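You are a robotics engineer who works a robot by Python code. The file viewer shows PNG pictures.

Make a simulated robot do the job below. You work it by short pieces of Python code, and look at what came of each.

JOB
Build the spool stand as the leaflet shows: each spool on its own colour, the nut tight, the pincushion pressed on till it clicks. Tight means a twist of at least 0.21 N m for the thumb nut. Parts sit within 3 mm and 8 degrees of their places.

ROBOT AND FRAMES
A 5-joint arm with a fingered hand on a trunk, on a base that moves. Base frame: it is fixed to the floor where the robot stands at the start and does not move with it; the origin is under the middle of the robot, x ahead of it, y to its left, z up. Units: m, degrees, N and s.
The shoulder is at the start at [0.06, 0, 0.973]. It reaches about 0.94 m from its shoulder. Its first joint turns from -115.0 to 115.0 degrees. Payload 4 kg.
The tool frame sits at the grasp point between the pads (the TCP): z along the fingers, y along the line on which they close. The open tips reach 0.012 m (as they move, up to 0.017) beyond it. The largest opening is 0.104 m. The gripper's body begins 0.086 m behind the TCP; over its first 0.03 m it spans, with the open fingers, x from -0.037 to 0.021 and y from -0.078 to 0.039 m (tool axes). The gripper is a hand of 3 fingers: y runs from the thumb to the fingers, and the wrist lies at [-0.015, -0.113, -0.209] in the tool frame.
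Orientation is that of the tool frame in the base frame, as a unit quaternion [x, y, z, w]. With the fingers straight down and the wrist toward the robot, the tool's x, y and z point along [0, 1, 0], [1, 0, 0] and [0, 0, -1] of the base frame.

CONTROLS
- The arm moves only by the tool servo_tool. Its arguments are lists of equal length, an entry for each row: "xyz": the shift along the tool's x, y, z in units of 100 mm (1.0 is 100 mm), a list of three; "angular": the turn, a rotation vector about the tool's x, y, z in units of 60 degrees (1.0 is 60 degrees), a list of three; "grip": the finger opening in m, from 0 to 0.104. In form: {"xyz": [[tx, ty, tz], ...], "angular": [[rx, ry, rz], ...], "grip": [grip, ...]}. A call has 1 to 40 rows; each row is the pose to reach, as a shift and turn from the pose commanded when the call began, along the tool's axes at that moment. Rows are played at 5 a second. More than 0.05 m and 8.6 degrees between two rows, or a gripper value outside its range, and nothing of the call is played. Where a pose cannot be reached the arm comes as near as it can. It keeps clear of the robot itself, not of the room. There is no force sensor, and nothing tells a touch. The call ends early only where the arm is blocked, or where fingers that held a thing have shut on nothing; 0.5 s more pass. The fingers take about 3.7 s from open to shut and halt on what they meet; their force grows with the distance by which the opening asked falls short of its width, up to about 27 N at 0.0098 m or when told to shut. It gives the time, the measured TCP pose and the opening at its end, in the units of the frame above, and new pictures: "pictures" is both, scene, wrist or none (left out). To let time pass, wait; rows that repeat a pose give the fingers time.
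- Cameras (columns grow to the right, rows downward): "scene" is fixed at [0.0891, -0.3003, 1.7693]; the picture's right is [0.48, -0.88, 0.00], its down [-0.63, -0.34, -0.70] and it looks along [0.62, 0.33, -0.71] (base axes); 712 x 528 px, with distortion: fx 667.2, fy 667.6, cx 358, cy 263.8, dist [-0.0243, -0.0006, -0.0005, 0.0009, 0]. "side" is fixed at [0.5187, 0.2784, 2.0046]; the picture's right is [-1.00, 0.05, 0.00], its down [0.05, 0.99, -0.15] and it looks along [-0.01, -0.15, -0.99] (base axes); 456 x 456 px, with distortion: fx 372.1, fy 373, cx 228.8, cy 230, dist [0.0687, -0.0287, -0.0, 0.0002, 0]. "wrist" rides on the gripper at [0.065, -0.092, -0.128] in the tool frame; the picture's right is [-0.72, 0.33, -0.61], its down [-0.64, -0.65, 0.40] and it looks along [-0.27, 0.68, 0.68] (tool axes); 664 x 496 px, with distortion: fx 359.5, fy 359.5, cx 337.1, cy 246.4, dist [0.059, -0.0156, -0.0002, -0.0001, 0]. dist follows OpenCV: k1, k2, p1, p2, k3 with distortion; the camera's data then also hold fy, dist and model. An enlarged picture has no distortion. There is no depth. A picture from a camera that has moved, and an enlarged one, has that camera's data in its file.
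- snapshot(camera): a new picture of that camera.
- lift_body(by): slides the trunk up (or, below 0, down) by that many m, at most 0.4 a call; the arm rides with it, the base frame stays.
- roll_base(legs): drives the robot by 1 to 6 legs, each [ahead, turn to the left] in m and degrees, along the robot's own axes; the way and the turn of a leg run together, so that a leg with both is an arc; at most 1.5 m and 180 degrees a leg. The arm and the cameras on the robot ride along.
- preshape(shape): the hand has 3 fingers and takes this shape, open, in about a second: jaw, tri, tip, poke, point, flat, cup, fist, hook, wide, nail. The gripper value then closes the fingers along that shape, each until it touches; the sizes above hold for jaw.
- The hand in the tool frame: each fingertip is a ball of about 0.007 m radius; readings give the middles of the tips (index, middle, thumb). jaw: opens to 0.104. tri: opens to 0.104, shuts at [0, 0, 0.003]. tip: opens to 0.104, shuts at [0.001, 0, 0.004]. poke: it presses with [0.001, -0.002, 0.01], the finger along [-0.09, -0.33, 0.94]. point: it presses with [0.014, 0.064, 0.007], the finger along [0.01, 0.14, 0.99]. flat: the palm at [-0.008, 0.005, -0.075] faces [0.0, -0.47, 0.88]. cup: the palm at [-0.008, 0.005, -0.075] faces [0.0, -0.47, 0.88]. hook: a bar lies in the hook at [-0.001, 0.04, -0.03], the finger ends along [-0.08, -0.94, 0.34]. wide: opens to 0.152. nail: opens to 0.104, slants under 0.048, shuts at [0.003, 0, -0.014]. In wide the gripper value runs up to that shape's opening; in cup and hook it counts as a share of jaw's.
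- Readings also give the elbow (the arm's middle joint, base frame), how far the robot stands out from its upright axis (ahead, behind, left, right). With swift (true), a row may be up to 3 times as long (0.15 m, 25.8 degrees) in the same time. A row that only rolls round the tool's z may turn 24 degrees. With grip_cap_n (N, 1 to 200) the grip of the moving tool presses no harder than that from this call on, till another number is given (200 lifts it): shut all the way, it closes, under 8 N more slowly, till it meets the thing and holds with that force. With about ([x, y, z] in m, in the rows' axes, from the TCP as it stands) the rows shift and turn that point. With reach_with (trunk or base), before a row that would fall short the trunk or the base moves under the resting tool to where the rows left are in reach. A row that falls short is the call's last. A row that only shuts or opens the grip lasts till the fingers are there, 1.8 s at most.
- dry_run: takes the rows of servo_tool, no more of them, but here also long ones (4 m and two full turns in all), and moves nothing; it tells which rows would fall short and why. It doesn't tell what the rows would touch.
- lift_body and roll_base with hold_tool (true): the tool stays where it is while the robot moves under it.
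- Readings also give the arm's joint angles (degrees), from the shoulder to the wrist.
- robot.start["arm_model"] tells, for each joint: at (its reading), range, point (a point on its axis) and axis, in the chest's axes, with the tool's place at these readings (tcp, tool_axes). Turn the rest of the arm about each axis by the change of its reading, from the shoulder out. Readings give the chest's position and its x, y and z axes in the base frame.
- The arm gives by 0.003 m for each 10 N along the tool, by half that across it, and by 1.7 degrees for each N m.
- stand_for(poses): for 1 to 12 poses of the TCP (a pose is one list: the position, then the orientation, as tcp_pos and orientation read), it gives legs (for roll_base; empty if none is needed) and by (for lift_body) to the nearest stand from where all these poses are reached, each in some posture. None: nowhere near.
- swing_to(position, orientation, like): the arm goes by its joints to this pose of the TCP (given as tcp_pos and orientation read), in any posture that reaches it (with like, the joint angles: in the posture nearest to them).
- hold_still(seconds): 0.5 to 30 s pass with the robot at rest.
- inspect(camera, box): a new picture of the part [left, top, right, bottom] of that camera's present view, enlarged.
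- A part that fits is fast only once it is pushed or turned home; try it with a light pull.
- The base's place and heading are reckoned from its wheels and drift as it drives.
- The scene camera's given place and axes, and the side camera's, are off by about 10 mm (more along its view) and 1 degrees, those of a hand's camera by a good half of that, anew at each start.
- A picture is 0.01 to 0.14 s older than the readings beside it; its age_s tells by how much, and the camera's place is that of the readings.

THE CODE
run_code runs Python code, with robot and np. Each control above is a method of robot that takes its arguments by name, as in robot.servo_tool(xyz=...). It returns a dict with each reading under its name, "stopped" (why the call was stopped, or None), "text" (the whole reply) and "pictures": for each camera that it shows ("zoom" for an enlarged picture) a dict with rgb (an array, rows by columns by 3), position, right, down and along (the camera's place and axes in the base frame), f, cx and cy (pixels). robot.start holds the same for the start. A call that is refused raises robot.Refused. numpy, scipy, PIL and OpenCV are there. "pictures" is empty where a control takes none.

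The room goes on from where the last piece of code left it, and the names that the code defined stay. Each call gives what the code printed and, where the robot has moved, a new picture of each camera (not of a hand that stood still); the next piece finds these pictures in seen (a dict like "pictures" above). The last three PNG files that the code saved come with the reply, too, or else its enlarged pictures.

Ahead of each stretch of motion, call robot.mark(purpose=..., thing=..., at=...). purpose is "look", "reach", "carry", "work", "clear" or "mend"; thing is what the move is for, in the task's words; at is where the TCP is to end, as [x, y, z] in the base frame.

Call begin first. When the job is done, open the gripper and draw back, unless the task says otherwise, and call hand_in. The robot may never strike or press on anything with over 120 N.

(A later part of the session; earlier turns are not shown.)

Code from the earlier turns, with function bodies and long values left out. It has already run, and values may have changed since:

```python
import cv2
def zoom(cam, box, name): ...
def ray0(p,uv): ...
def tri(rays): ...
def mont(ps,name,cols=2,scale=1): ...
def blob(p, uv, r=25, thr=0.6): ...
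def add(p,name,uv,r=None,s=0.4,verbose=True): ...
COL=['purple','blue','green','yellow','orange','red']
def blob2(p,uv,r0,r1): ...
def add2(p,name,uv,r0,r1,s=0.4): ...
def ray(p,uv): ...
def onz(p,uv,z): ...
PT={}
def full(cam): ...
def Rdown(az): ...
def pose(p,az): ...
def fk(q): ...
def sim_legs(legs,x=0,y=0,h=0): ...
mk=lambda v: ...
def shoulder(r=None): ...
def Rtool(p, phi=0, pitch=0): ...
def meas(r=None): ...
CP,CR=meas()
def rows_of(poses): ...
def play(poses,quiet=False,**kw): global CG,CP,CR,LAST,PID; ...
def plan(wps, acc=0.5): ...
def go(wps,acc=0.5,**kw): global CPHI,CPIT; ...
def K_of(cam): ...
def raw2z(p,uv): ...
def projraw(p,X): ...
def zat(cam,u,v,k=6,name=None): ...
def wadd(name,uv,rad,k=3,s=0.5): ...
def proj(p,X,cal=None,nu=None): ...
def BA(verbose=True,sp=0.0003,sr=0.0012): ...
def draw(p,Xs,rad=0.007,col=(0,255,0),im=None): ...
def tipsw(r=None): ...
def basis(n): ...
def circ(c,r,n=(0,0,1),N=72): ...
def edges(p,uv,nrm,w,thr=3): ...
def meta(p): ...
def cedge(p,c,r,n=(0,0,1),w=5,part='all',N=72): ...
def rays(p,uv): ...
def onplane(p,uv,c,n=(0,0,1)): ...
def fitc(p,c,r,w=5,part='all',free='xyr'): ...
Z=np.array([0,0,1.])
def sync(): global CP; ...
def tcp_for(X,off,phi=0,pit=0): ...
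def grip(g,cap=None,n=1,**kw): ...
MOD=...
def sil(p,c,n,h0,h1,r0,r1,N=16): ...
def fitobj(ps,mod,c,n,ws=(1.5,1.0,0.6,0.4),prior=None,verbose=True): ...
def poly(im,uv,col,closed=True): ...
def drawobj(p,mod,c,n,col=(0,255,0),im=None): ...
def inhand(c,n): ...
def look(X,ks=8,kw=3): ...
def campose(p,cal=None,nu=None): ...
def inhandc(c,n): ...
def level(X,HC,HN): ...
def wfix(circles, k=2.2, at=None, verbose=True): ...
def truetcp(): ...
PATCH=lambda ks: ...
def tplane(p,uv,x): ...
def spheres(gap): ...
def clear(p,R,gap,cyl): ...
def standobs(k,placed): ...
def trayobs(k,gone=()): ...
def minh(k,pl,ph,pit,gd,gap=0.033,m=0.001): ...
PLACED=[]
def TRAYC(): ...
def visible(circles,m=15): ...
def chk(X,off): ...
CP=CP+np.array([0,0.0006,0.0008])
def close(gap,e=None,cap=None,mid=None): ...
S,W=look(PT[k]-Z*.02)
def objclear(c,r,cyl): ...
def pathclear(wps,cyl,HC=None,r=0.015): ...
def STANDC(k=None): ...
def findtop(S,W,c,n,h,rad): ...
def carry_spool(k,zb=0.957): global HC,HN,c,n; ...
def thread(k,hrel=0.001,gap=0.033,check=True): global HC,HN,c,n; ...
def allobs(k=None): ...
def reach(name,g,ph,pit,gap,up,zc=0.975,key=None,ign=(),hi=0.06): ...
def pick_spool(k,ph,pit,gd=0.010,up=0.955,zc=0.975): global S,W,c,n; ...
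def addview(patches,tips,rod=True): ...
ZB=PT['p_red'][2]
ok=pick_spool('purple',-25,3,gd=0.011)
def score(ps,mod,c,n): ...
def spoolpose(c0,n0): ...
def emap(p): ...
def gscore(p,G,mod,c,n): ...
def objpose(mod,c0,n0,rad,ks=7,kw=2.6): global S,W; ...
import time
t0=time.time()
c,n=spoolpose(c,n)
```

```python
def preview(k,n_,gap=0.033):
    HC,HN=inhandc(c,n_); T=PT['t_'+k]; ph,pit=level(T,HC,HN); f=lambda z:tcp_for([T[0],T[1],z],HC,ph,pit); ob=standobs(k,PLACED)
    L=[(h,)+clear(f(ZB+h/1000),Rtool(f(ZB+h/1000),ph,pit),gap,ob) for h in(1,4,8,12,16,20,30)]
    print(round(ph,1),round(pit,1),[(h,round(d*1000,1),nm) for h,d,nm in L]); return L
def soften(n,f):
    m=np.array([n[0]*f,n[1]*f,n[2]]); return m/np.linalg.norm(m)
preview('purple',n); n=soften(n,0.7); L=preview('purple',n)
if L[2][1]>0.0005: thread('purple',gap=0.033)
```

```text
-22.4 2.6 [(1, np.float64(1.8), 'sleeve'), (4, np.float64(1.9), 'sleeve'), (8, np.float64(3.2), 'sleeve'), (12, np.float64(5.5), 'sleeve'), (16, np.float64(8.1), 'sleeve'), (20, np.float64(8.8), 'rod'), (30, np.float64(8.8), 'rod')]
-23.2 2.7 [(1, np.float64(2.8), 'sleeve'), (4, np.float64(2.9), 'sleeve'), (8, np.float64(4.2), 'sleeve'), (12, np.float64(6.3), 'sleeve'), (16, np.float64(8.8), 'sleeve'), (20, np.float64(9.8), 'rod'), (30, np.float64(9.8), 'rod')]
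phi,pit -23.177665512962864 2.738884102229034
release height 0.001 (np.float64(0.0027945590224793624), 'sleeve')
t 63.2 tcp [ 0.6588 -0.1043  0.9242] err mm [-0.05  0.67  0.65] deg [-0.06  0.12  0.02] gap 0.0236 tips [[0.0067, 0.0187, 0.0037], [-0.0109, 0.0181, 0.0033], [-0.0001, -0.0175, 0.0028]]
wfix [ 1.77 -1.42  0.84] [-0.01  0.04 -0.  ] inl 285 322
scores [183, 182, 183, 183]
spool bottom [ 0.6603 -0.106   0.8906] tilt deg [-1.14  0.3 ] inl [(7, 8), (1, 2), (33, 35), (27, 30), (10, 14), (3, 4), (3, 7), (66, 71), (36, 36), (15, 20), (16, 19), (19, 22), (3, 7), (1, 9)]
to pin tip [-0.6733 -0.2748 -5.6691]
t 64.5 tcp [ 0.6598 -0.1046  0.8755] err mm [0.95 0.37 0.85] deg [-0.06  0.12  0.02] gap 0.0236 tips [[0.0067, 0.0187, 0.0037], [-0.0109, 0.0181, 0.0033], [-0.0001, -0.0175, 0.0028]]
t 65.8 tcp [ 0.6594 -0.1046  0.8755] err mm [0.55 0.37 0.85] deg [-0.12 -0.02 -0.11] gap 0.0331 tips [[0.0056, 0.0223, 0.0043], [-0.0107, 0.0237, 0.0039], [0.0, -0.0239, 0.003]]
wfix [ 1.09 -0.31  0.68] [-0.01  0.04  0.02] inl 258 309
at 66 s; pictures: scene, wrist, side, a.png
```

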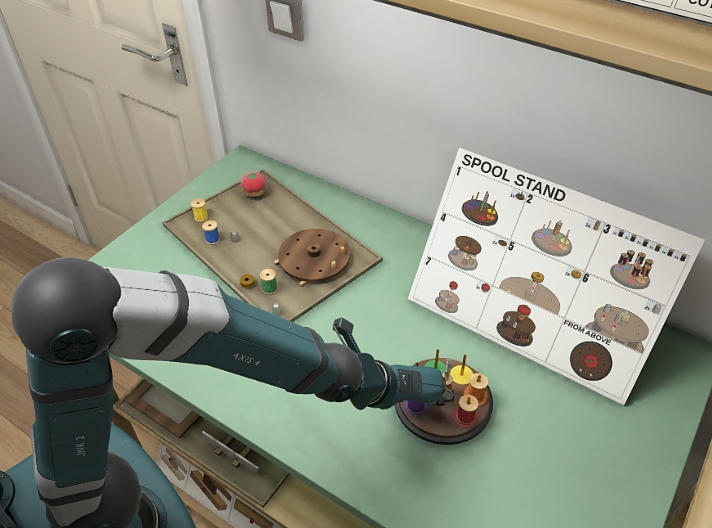

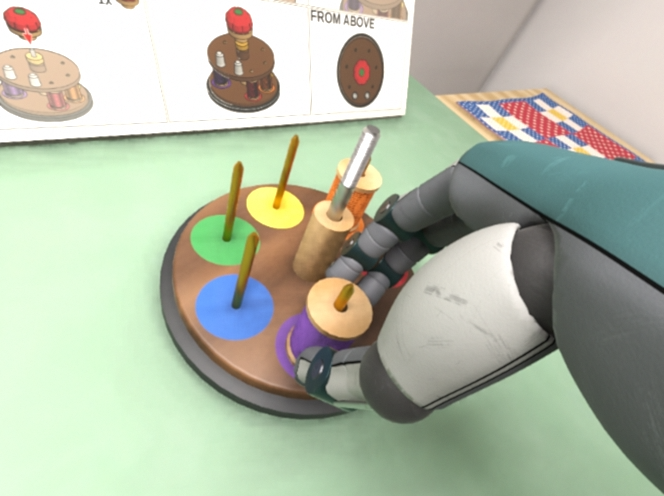

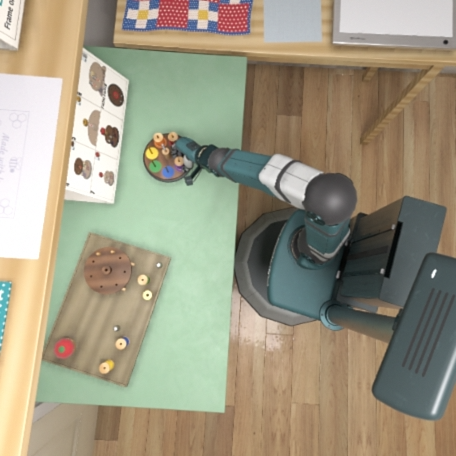

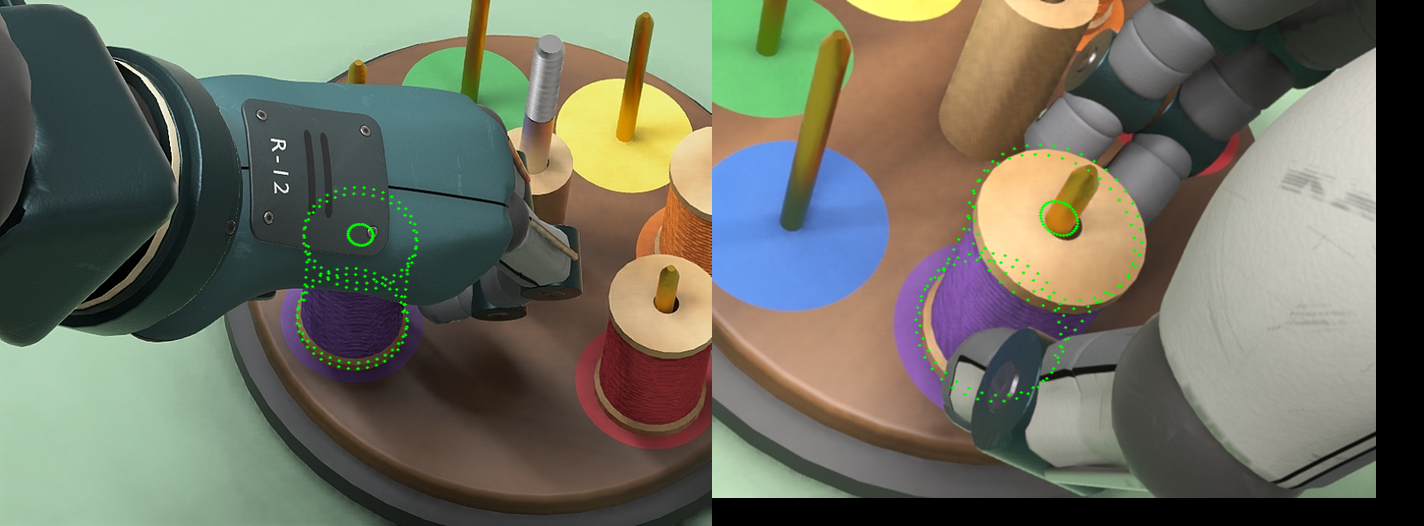

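```python
print([minh('blue',PLACED,ph,4,0.011) for ph in(22,24,26,28,30,32)])
ok=pick_spool('blue',29,4,gd=0.0115,up=0.945,zc=0.965); print(ok)
if ok: carry_spool('blue',zb=0.935)
```

```text
[17, 15, 0, 0, 0, 0]
rows 25 hand (np.float64(0.0028014703739637076), 'sleeve') obj (1, None)
t 71.2 tcp [0.8401 0.4352 0.8578] err mm [ 0.61  0.55 -0.89] deg [-0.08  0.03 -0.04] gap 0.0397 tips [[0.0061, 0.0262, 0.0039], [-0.011, 0.0264, 0.0039], [-0.0001, -0.0263, 0.0033]]
wfix [-0.83 -0.41 -1.19] [0.01 0.01 0.03] inl 74 133
true-cmd [-0.89  0.63 -1.07] target off (tool, mm) [-2.01  0.57 -0.92]
t 73.1 tcp [0.8397 0.4355 0.8595] err mm [-0.62  1.11 -0.25] deg [-0.08  0.03 -0.04] gap 0.024 tips [[0.0067, 0.0179, 0.0034], [-0.0114, 0.017, 0.0042], [-0.0001, -0.0201, 0.002]]
wfix [-0.83 -0.36 -0.39] [ 0.01 -0.01  0.  ] inl 24 53
scores [238, 239, 238, 239]
spool bottom [0.8427 0.4324 0.8265] tilt deg [-2.05 -0.05] inl [(49, 55), (36, 36), (29, 31), (35, 35), (19, 22), (0, 14), (2, 3), (43, 55), (33, 36), (30, 30), (34, 34), (12, 21), (0, 2), (6, 16)]
(array([ 0.011 , -0.0031,  0.0313]), array([-0.4246,  0.0492, -0.904 ]))
True
rows 17 hand (np.float64(0.021975274343514505), 'yellow') obj (np.float64(0.0215), 'th2')
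t 77.0 tcp [ 0.7035 -0.0823  0.9349] err mm [ 1.54  0.96 -0.68] deg [-0.03  0.17 -0.01] gap 0.0218 tips [[0.006, 0.0167, 0.0042], [-0.0114, 0.017, 0.0042], [-0.0008, -0.0214, 0.0029]]
wfix [-0.8   0.21 -1.95] [-0.01  0.03  0.01] inl 275 330
scores [108, 111, 115, 114]
spool bottom [ 0.7052 -0.0897  0.9024] tilt deg [-5.51  6.75] inl [(16, 25), (35, 36), (27, 29), (12, 19), (7, 13), (1, 5), (0, 2), (17, 34), (22, 33), (8, 13), (7, 13), (13, 25), (2, 3), (1, 3)]
to pin tip [ 3.4646 -3.3098  6.1208] true-cmd [-0.1829  2.1765 -0.5664] (array([ 0.008 , -0.0005,  0.0324]), array([-0.3412, -0.0283, -0.9396]))
at 77 s; pictures: scene, wrist, side, g.png, a.png
```

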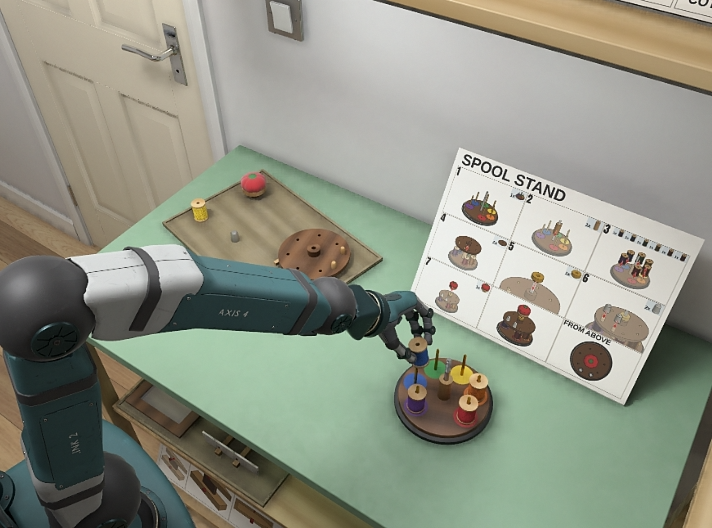

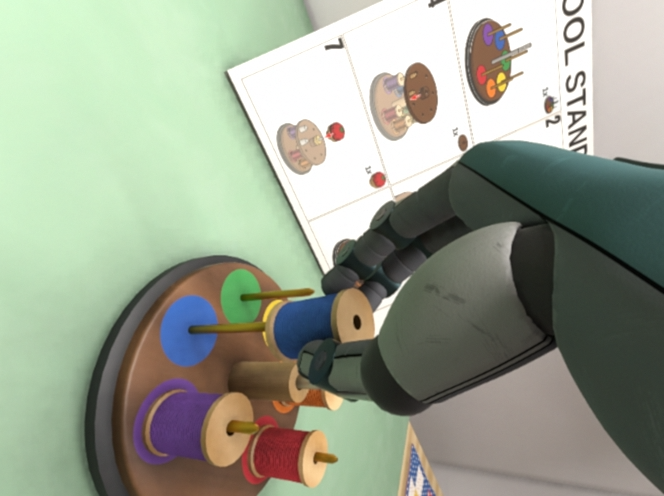

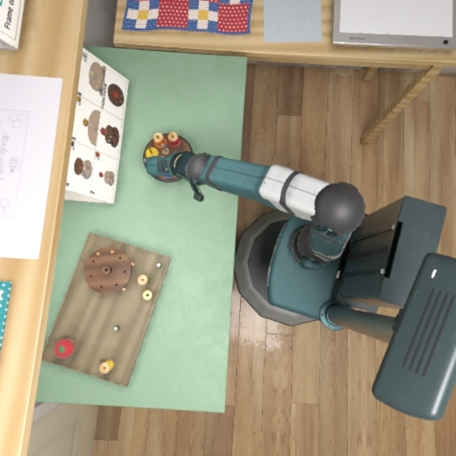

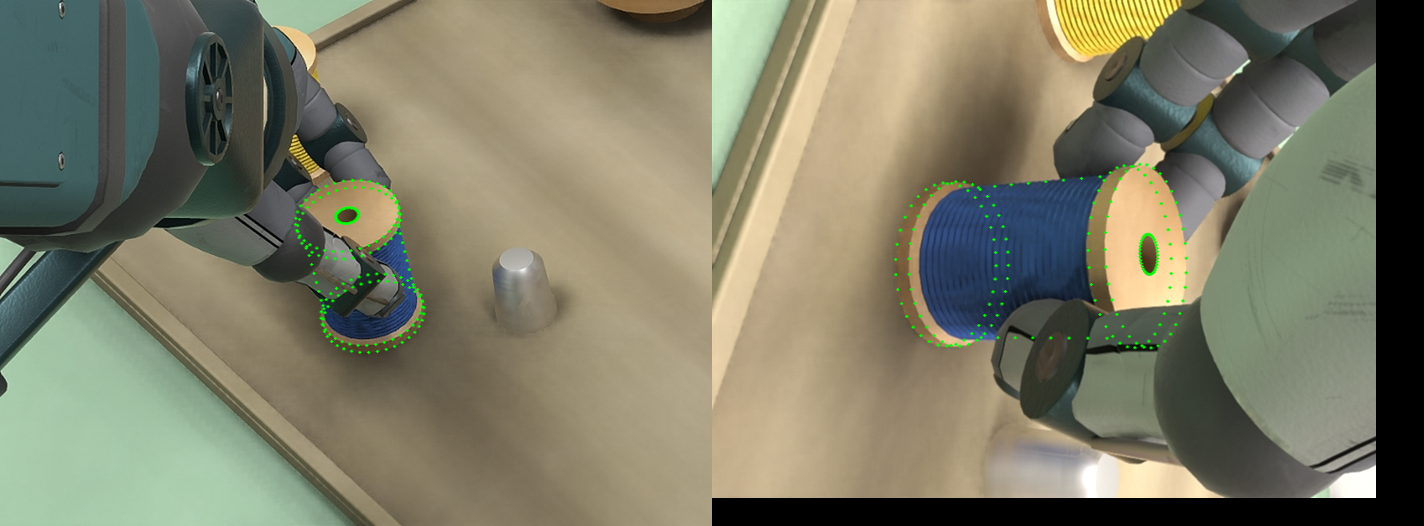

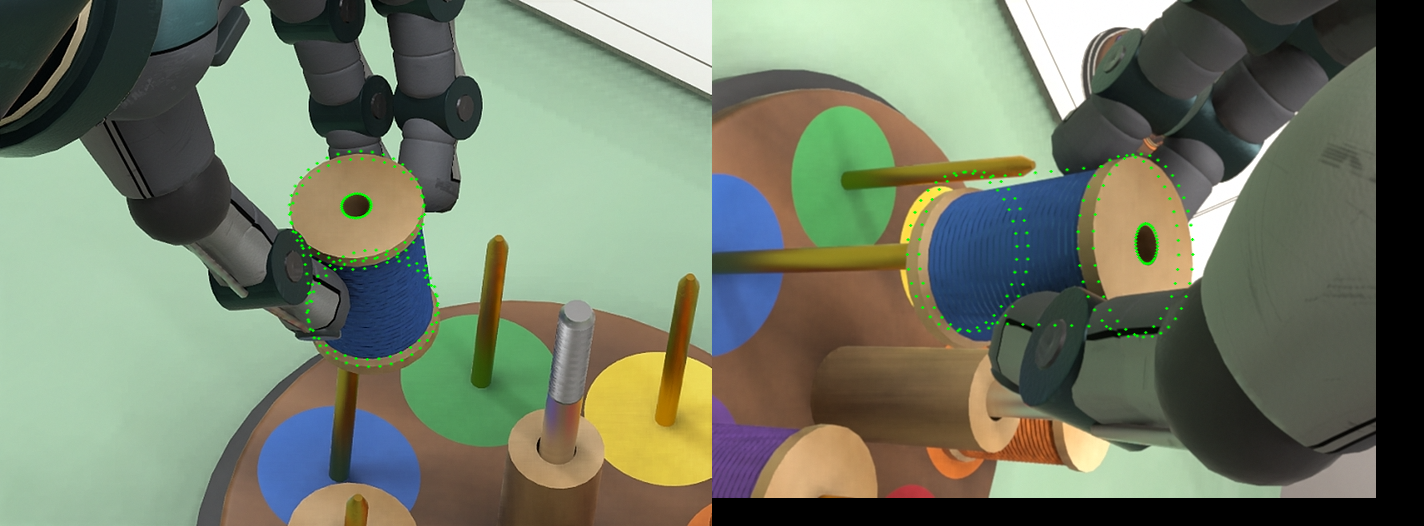

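```python
n0=n+np.array([0.04,0.02,0]); n0/=np.linalg.norm(n0)
c,n=spoolpose(c+n*.042-n0*.042,n0); print('to pin tip',(c-PT['t_blue'])*1000,inhand(c,n))
preview('blue',n); preview('blue',soften(n,0.8))
mont([drawobj(S,'spool',c,n),drawobj(W,'spool',c,n)],'a.png')
```

```text
scores [210, 210, 211, 210]
spool bottom [ 0.7025 -0.0912  0.9025] tilt deg [-1.77  8.82] inl [(67, 68), (36, 36), (31, 34), (24, 28), (26, 27), (1, 3), (3, 4), (39, 56), (20, 34), (21, 30), (25, 30), (12, 26), (3, 5), (15, 15)]
to pin tip [ 0.811  -4.8308  6.141 ] (array([ 0.0065, -0.0031,  0.0329]), array([-0.3057,  0.0363, -0.9514]))
21.4 2.1 [(1, np.float64(-2.2), 'pingreen'), (4, np.float64(-2.2), 'pingreen'), (8, np.float64(-2.2), 'pingreen'), (12, np.float64(-2.2), 'pingreen'), (16, np.float64(-1.2), 'pingreen'), (20, np.float64(1.3), 'pingreen'), (30, np.float64(8.9), 'pingreen')]
23.1 2.4 [(1, np.float64(0.1), 'pingreen'), (4, np.float64(0.1), 'pingreen'), (8, np.float64(0.1), 'pingreen'), (12, np.float64(0.1), 'pingreen'), (16, np.float64(1.0), 'pingreen'), (20, np.float64(3.1), 'pingreen'), (30, np.float64(10.0), 'pingreen')]
at 77 s; pictures: a.png
```

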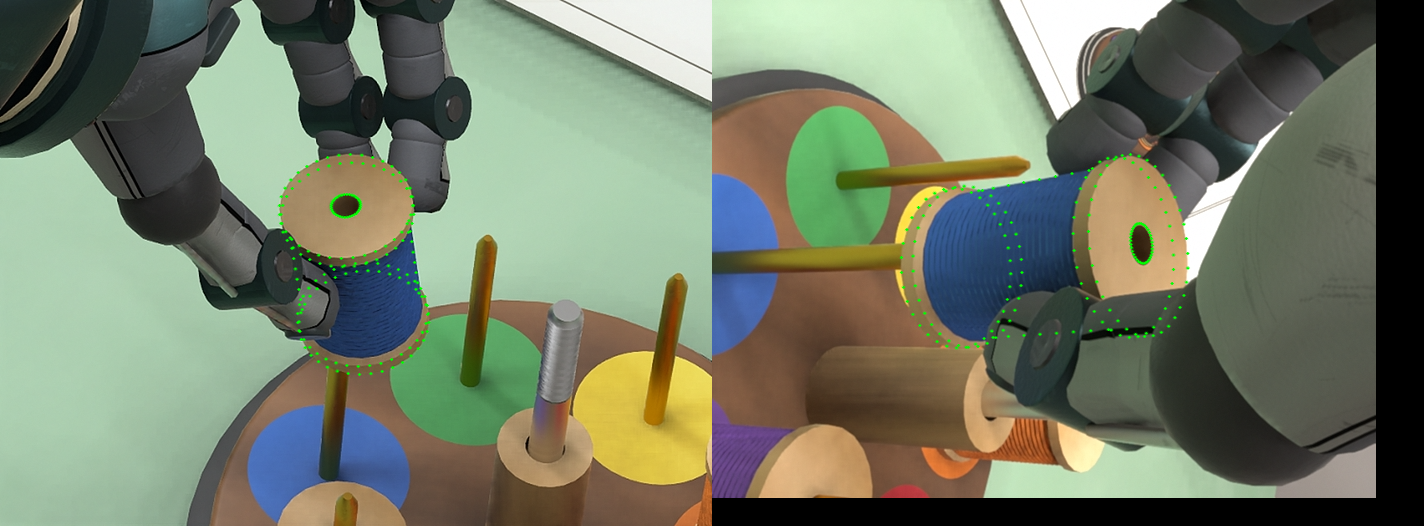

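```python
HC,HN=inhandc(c,n); HN2=inhandc(c,soften(n,0.9))[1]; T=PT['t_blue']; X=T+Z*0.0035; ph,pit=level(X,HC,HN2)
go([dict(p=tcp_for(X,HC,ph,pit),phi=ph,pit=pit,v=0.06)])
wfix(STANDC(),k=1.5); c,n=spoolpose(CP+CR@HC,CR@HN); print('to pin tip',(c-T)*1000,inhand(c,n)); preview('blue',n); preview('blue',soften(n,0.5))
mont([drawobj(S,'spool',c,n),drawobj(W,'spool',c,n)],'a.png')
```

```text
t 78.1 tcp [ 0.704  -0.0828  0.9338] err mm [1.51 0.38 0.07] deg [-0.13 -0.07 -0.1 ] gap 0.0204 tips [[0.006, 0.0167, 0.0042], [-0.0104, 0.0169, 0.0052], [-0.0008, -0.0214, 0.0029]]
wfix [-1.05  0.09  0.21] [-0.01 -0.02  0.02] inl 270 341
scores [248, 250, 251, 248]
spool bottom [ 0.701  -0.0866  0.8992] tilt deg [ 0.07 -0.58] inl [(67, 69), (36, 36), (30, 32), (24, 29), (30, 30), (1, 1), (1, 3), (46, 59), (23, 36), (34, 34), (31, 32), (13, 24), (3, 4), (13, 16)]
to pin tip [-0.709  -0.1504  2.8408] (array([ 0.0073, -0.0039,  0.034 ]), array([-0.3335,  0.0435, -0.9418]))
22.8 2.4 [(1, np.float64(-0.4), 'pingreen'), (4, np.float64(-0.4), 'pingreen'), (8, np.float64(-0.4), 'pingreen'), (12, np.float64(-0.3), 'pingreen'), (16, np.float64(0.9), 'pingreen'), (20, np.float64(3.0), 'pingreen'), (30, np.float64(10.0), 'pingreen')]
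22.5 2.3 [(1, np.float64(-0.8), 'pingreen'), (4, np.float64(-0.8), 'pingreen'), (8, np.float64(-0.8), 'pingreen'), (12, np.float64(-0.7), 'pingreen'), (16, np.float64(0.5), 'pingreen'), (20, np.float64(2.7), 'pingreen'), (30, np.float64(9.8), 'pingreen')]
at 78 s; pictures: scene, wrist, side, a.png
```

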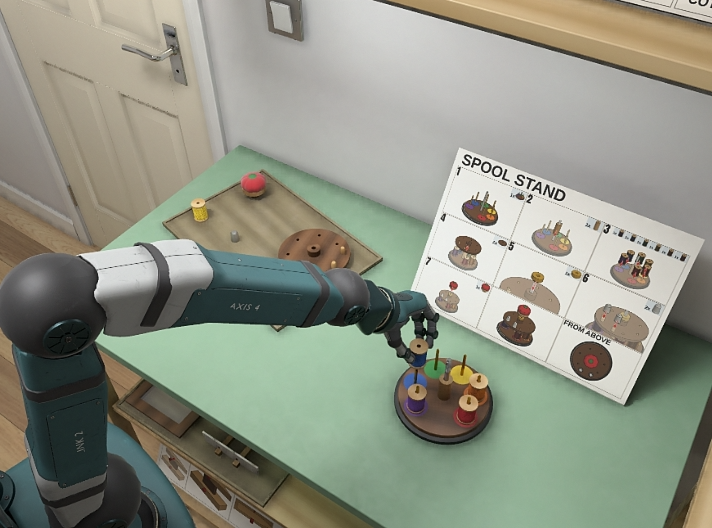

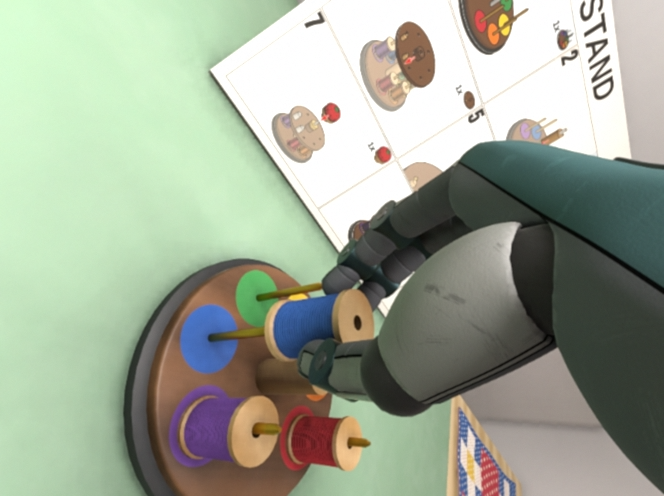

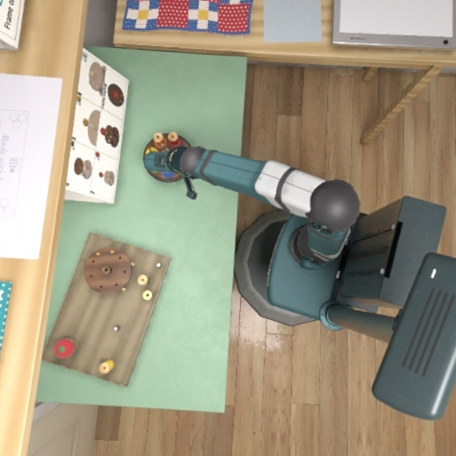

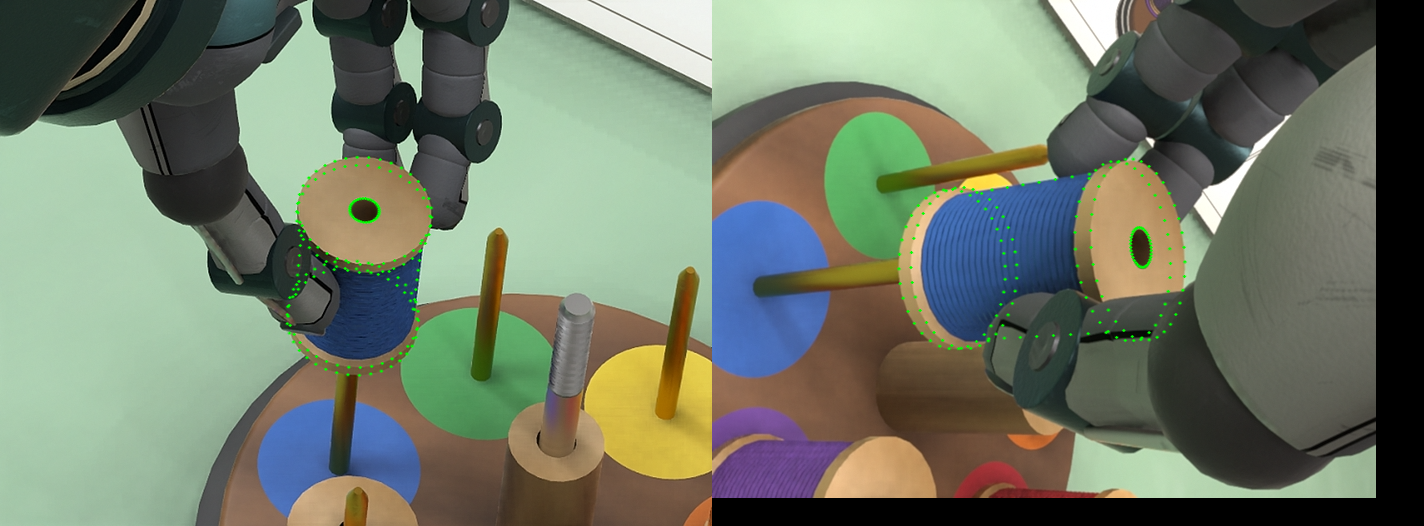

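```python
thread('blue',gap=0.033)
for pit in(-4,0): print([minh('green',PLACED,ph,pit,0.009) for ph in(-14,-12,-10,-8,-6,-4,0)])
```

```text
phi,pit 22.7606546450622 2.405765949540512
release height 0.016000000000000007 (np.float64(0.0008854814112343786), 'pingreen')
t 79.2 tcp [ 0.7043 -0.0829  0.9234] err mm [ 1.19 -0.24 -0.45] deg [-0.19  0.    0.12] gap 0.0216 tips [[0.006, 0.0167, 0.0042], [-0.0111, 0.0175, 0.0041], [-0.0003, -0.0199, 0.003]]
wfix [-1.64  0.77  0.18] [-0.01 -0.04  0.02] inl 247 317
scores [235, 234, 236, 235]
spool bottom [ 0.7021 -0.0872  0.8902] tilt deg [-0.41  1.06] inl [(68, 69), (36, 36), (32, 32), (27, 30), (24, 27), (1, 7), (3, 7), (45, 58), (24, 36), (27, 32), (27, 31), (15, 25), (3, 5), (15, 15)]
to pin tip [ 0.4408 -0.7931 -6.1089]
t 80.5 tcp [ 0.7035 -0.0824  0.8903] err mm [0.39 0.26 0.37] deg [-0.19  0.    0.12] gap 0.0226 tips [[0.006, 0.0167, 0.0042], [-0.0111, 0.0175, 0.0041], [-0.0001, -0.0209, 0.0026]]
t 81.6 tcp [ 0.7036 -0.0824  0.8906] err mm [0.49 0.26 0.67] deg [-0.19  0.    0.12] gap 0.0317 tips [[0.0057, 0.0229, 0.0037], [-0.0113, 0.0238, 0.0036], [-0.0004, -0.0245, 0.0024]]
wfix [-1.42  0.1   0.43] [-0.04 -0.02  0.01] inl 199 267
[22, 10, 11, 12, 13, 13, 14]
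[20, 12, 13, 14, 15, 15, 16]
at 82 s; pictures: scene, wrist, side, a.png
```

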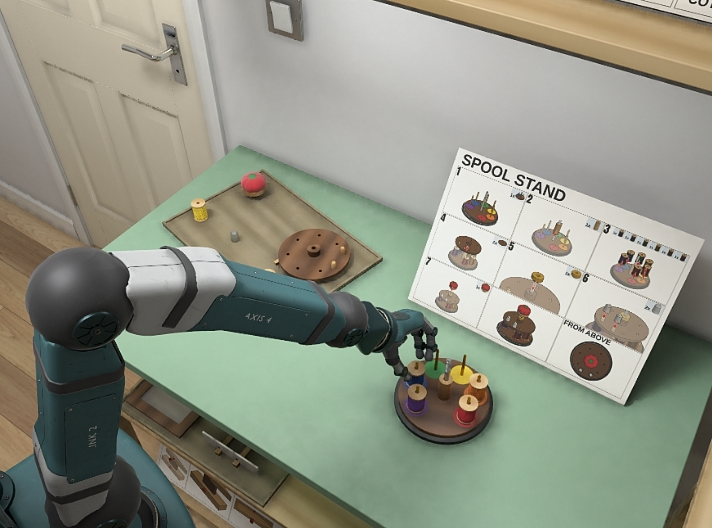

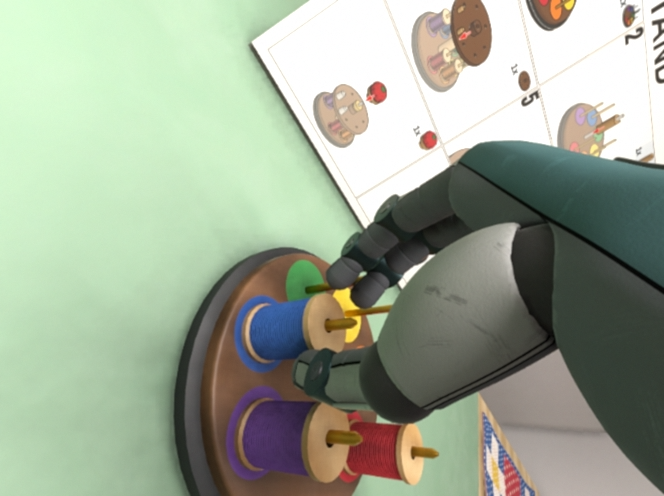

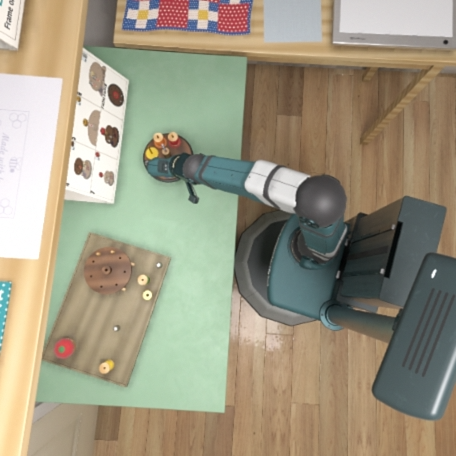

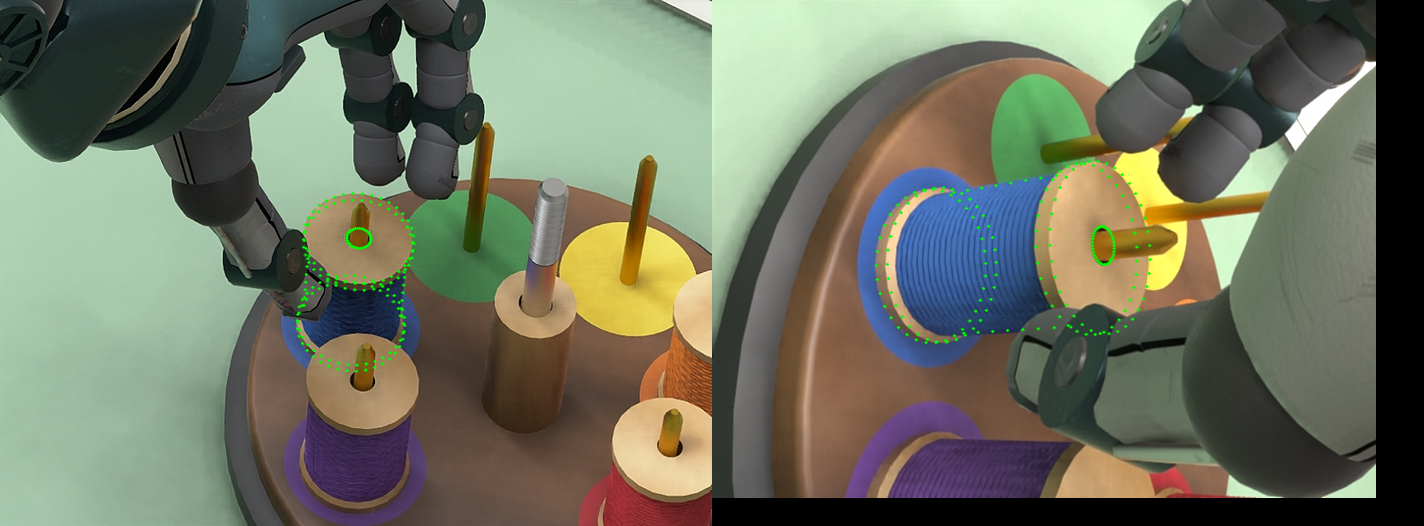

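```python
def STANDC(): return [(PT['p_'+j],.0196) for j in COL]
ok=pick_spool('green',-7,-2,gd=0.0095,up=0.93,zc=0.955); print(ok)
W0=zat('wrist',320,325,3); uv=projraw(W0,PT['nut']-Z*.007); WN=zat('wrist',uv[0],uv[1],4,'n.png')
if ok: carry_spool('green',zb=0.93); preview('green',n)
```

```text
rows 15 hand (np.float64(0.0020399378194057727), 'pingreen') obj (1, None)
t 85.0 tcp [0.7799 0.255  0.8621] err mm [1.14 1.27 0.26] deg [-0.03  0.12 -0.03] gap 0.0378 tips [[0.0057, 0.0256, 0.0039], [-0.0106, 0.0268, 0.0035], [0.0005, -0.0276, 0.0035]]
wfix [ 1.38 -0.27 -0.37] [ 0.01  0.03 -0.02] inl 115 211
true-cmd [1.55 0.43 1.38] target off (tool, mm) [-0.32 -1.02  0.69]
t 86.8 tcp [0.7785 0.254  0.8606] err mm [ 0.37  0.41 -0.83] deg [-0.03  0.12 -0.03] gap 0.0238 tips [[0.006, 0.02, 0.0042], [-0.0107, 0.0176, 0.0044], [-0.0001, -0.0178, 0.002]]
wfix [ 0.39 -0.79 -0.31] [ 0.01 -0.01 -0.01] inl 33 92
scores [268, 269, 269, 268]
spool bottom [0.7781 0.2533 0.827 ] tilt deg [ 1.73 -1.04] inl [(49, 52), (36, 36), (21, 30), (26, 36), (25, 27), (0, 1), (2, 4), (58, 59), (36, 36), (21, 25), (27, 27), (22, 22), (1, 3), (2, 4)]
(array([-0.0037,  0.0008,  0.0334]), array([ 0.0724, -0.004 , -0.9974]))
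True
rows 13 hand (np.float64(0.019807976036213953), 'disc') obj (np.float64(0.0173), 'nut')
t 89.9 tcp [ 0.7429 -0.1064  0.9366] err mm [ 0.4  -0.43 -0.15] deg [0.18 0.01 0.1 ] gap 0.0248 tips [[0.0055, 0.0187, 0.0032], [-0.0111, 0.0181, 0.003], [-0.0003, -0.0183, 0.0032]]
wfix [ 0.72 -0.87  0.61] [0.01 0.01 0.01] inl 169 218
scores [304, 304, 305, 303]
spool bottom [ 0.7432 -0.1056  0.9017] tilt deg [ 0.24 -1.66] inl [(66, 67), (36, 36), (35, 35), (27, 29), (26, 27), (5, 7), (3, 4), (57, 59), (36, 36), (29, 30), (22, 24), (22, 23), (2, 5), (3, 4)]
to pin tip [0.8871 0.5486 5.4334] true-cmd [ 1.2429 -1.3467  0.1707] (array([-0.0023,  0.0011,  0.0348]), array([ 0.0689, -0.0163, -0.9975]))
-5.3 -0.7 [(1, np.float64(-7.4), 'spblue'), (4, np.float64(-6.0), 'spblue'), (8, np.float64(-4.1), 'spblue'), (12, np.float64(-2.3), 'spblue'), (16, np.float64(0.2), 'spblue'), (20, np.float64(3.6), 'spblue'), (30, np.float64(9.9), 'pinyellow')]
at 90 s; pictures: scene, wrist, side, g.png, n.png, a.png
```

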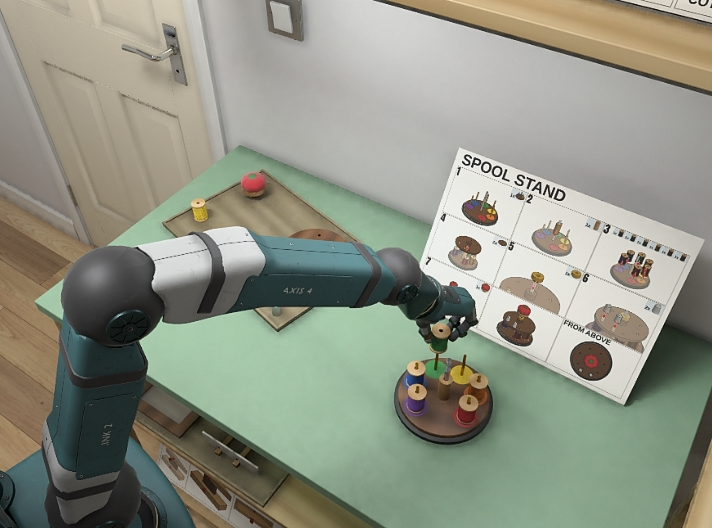

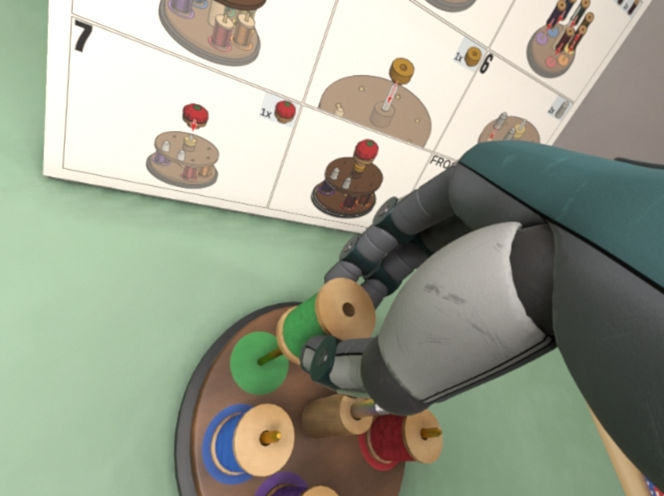

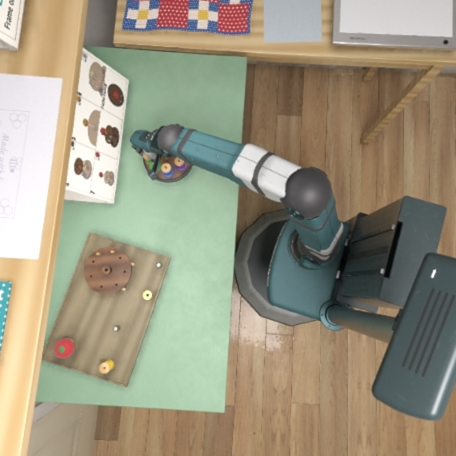

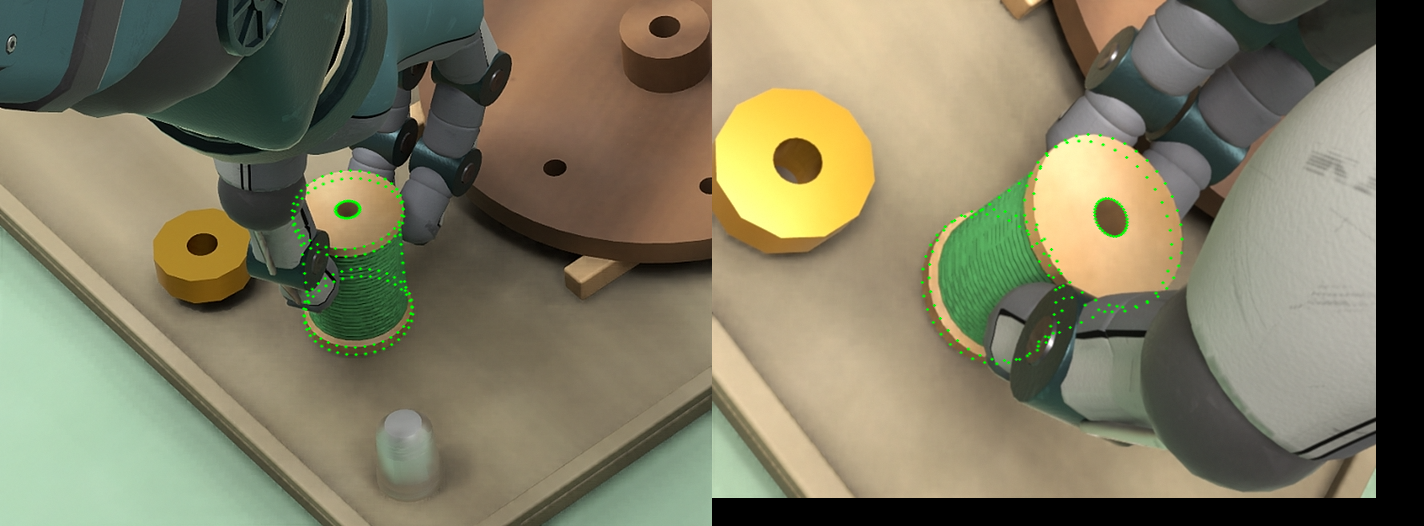

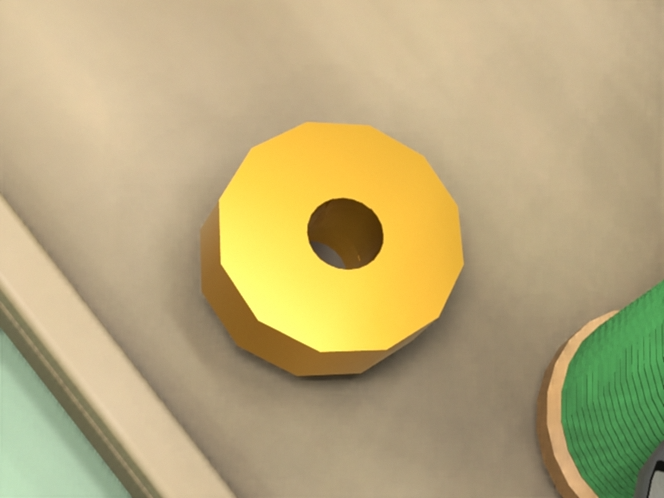

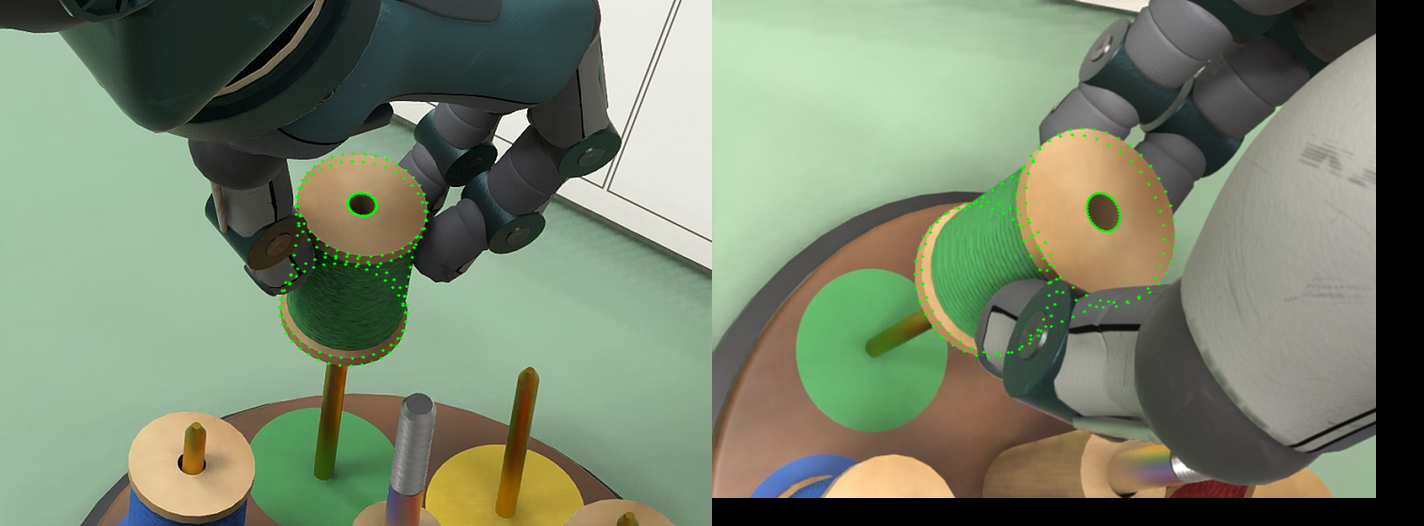

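```python
thread('green',gap=0.033)
import shutil; shutil.copy('a.png','p.png')
cg,ng=fitobj(list(look(PT['p_green']+Z*.03,6,2.6)),'spool',PT['p_green'],Z); print((cg-PT['p_green'])*1000)
ok=pick_spool('yellow',3,-1,gd=0.0095,up=0.925,zc=0.955); print(ok)
if ok: carry_spool('yellow',zb=0.935); preview('yellow',n)
```

```text
phi,pit -5.306994956429928 -0.749439479776687
release height 0.017000000000000008 (np.float64(0.0009989038970524798), 'spblue')
t 91.2 tcp [ 0.7421 -0.1053  0.9238] err mm [ 0.66  0.23 -0.51] deg [ 0.17 -0.06 -0.19] gap 0.0217 tips [[0.0054, 0.0196, 0.0039], [-0.0105, 0.0184, 0.0035], [-0.0004, -0.0188, 0.0032]]
wfix [-1.06  1.24  0.98] [-0.01 -0.03  0.01] inl 169 229
scores [290, 290, 290, 292]
spool bottom [ 0.7414 -0.106   0.888 ] tilt deg [0.46 0.8 ] inl [(63, 65), (36, 36), (36, 36), (28, 29), (27, 29), (5, 5), (3, 4), (55, 56), (36, 36), (29, 30), (25, 28), (21, 22), (2, 6), (2, 8)]
to pin tip [-0.9295  0.1853 -8.3412]
t 92.3 tcp [ 0.7415 -0.1046  0.8913] err mm [ 0.06  0.93 -0.1 ] deg [ 0.17 -0.06 -0.19] gap 0.0229 tips [[0.0054, 0.0196, 0.0039], [-0.0103, 0.018, 0.0041], [-0.0004, -0.0188, 0.0032]]
t 93.3 tcp [ 0.7414 -0.1046  0.8914] err mm [-0.04  0.93 -0.  ] deg [ 0.17 -0.06 -0.19] gap 0.0307 tips [[0.0061, 0.0243, 0.0035], [-0.009, 0.0238, 0.0037], [0.0001, -0.0247, 0.0024]]
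wfix [-1.21  0.3   1.02] [-0.01  0.01  0.04] inl 178 214
spool bottom [ 0.7424 -0.1059  0.8394] tilt deg [-0.1 -0. ] inl [(68, 71), (27, 28), (25, 30), (34, 35), (30, 31), (2, 15), (4, 11), (57, 57), (27, 30), (23, 25), (30, 30), (22, 23), (2, 3), (3, 10)]
[0.0715 0.2187 0.0169]
rows 20 hand (np.float64(0.003168256175617057), 'spblue') obj (1, None)
t 97.8 tcp [0.8878 0.4999 0.8618] err mm [0.79 1.86 0.1 ] deg [ 0.05  0.14 -0.02] gap 0.0382 tips [[0.0056, 0.0271, 0.0044], [-0.0114, 0.0276, 0.0039], [-0.0005, -0.028, 0.0042]]
wfix [0.04 0.19 0.02] [-0.  0. -0.] inl 91 96
true-cmd [0.79 1.68 0.05] target off (tool, mm) [-1.18 -0.99 -0.6 ]
t 99.5 tcp [0.8866 0.4977 0.8612] err mm [-0.24  0.55 -0.89] deg [ 0.05  0.14 -0.02] gap 0.0242 tips [[0.0053, 0.0192, 0.0039], [-0.0111, 0.0162, 0.0026], [0.0005, -0.0188, 0.0028]]
numpy/_core/fromnumeric.py:3860: RuntimeWarning: Mean of empty slice.
  return _methods._mean(a, axis=axis, dtype=dtype,
numpy/_core/_methods.py:144: RuntimeWarning: invalid value encountered in scalar divide
  ret = ret.dtype.type(ret / rcount)
Traceback (most recent call last):
  File "code34", line 17, in pick_spool
    wfix(visible([t for t in TRAYC() if t[0] is not PT[k]]),k=1.0); c,n=spoolpose(PT[k]-Z*.042,Z); print(inhand(c,n))
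    ~~~~^^^^^^^^^^^^^^^^^^^^^^^^^^^^^^^^^^^^^^^^^^^^^^^^^^^^^^^^^^
  File "code23", line 7, in wfix
    W0=zat('wrist',320,325,3); uv=projraw(W0,np.mean([c for c,r in circles],0) if at is None else at); Wb=zat('wrist',uv[0],uv[1],k)
                                                                                                          ~~~^^^^^^^^^^^^^^^^^^^^^^^
  File "code16", line 13, in zat
    p=_zat(cam,u,v,k,name); p['pid']=PID; p['tcp']=meas(); p['tips']=np.array(LAST['fingertips']); return p
  File "code6", line 6, in zat
    r=robot.inspect(camera=cam,box=[int(round(l)),int(round(t)),int(round(l+w)),int(round(t+h))])
                                        ~~~~~^^^
ValueError: cannot convert float NaN to integer
at 99 s; pictures: scene, wrist, side, a.png, p.png
```

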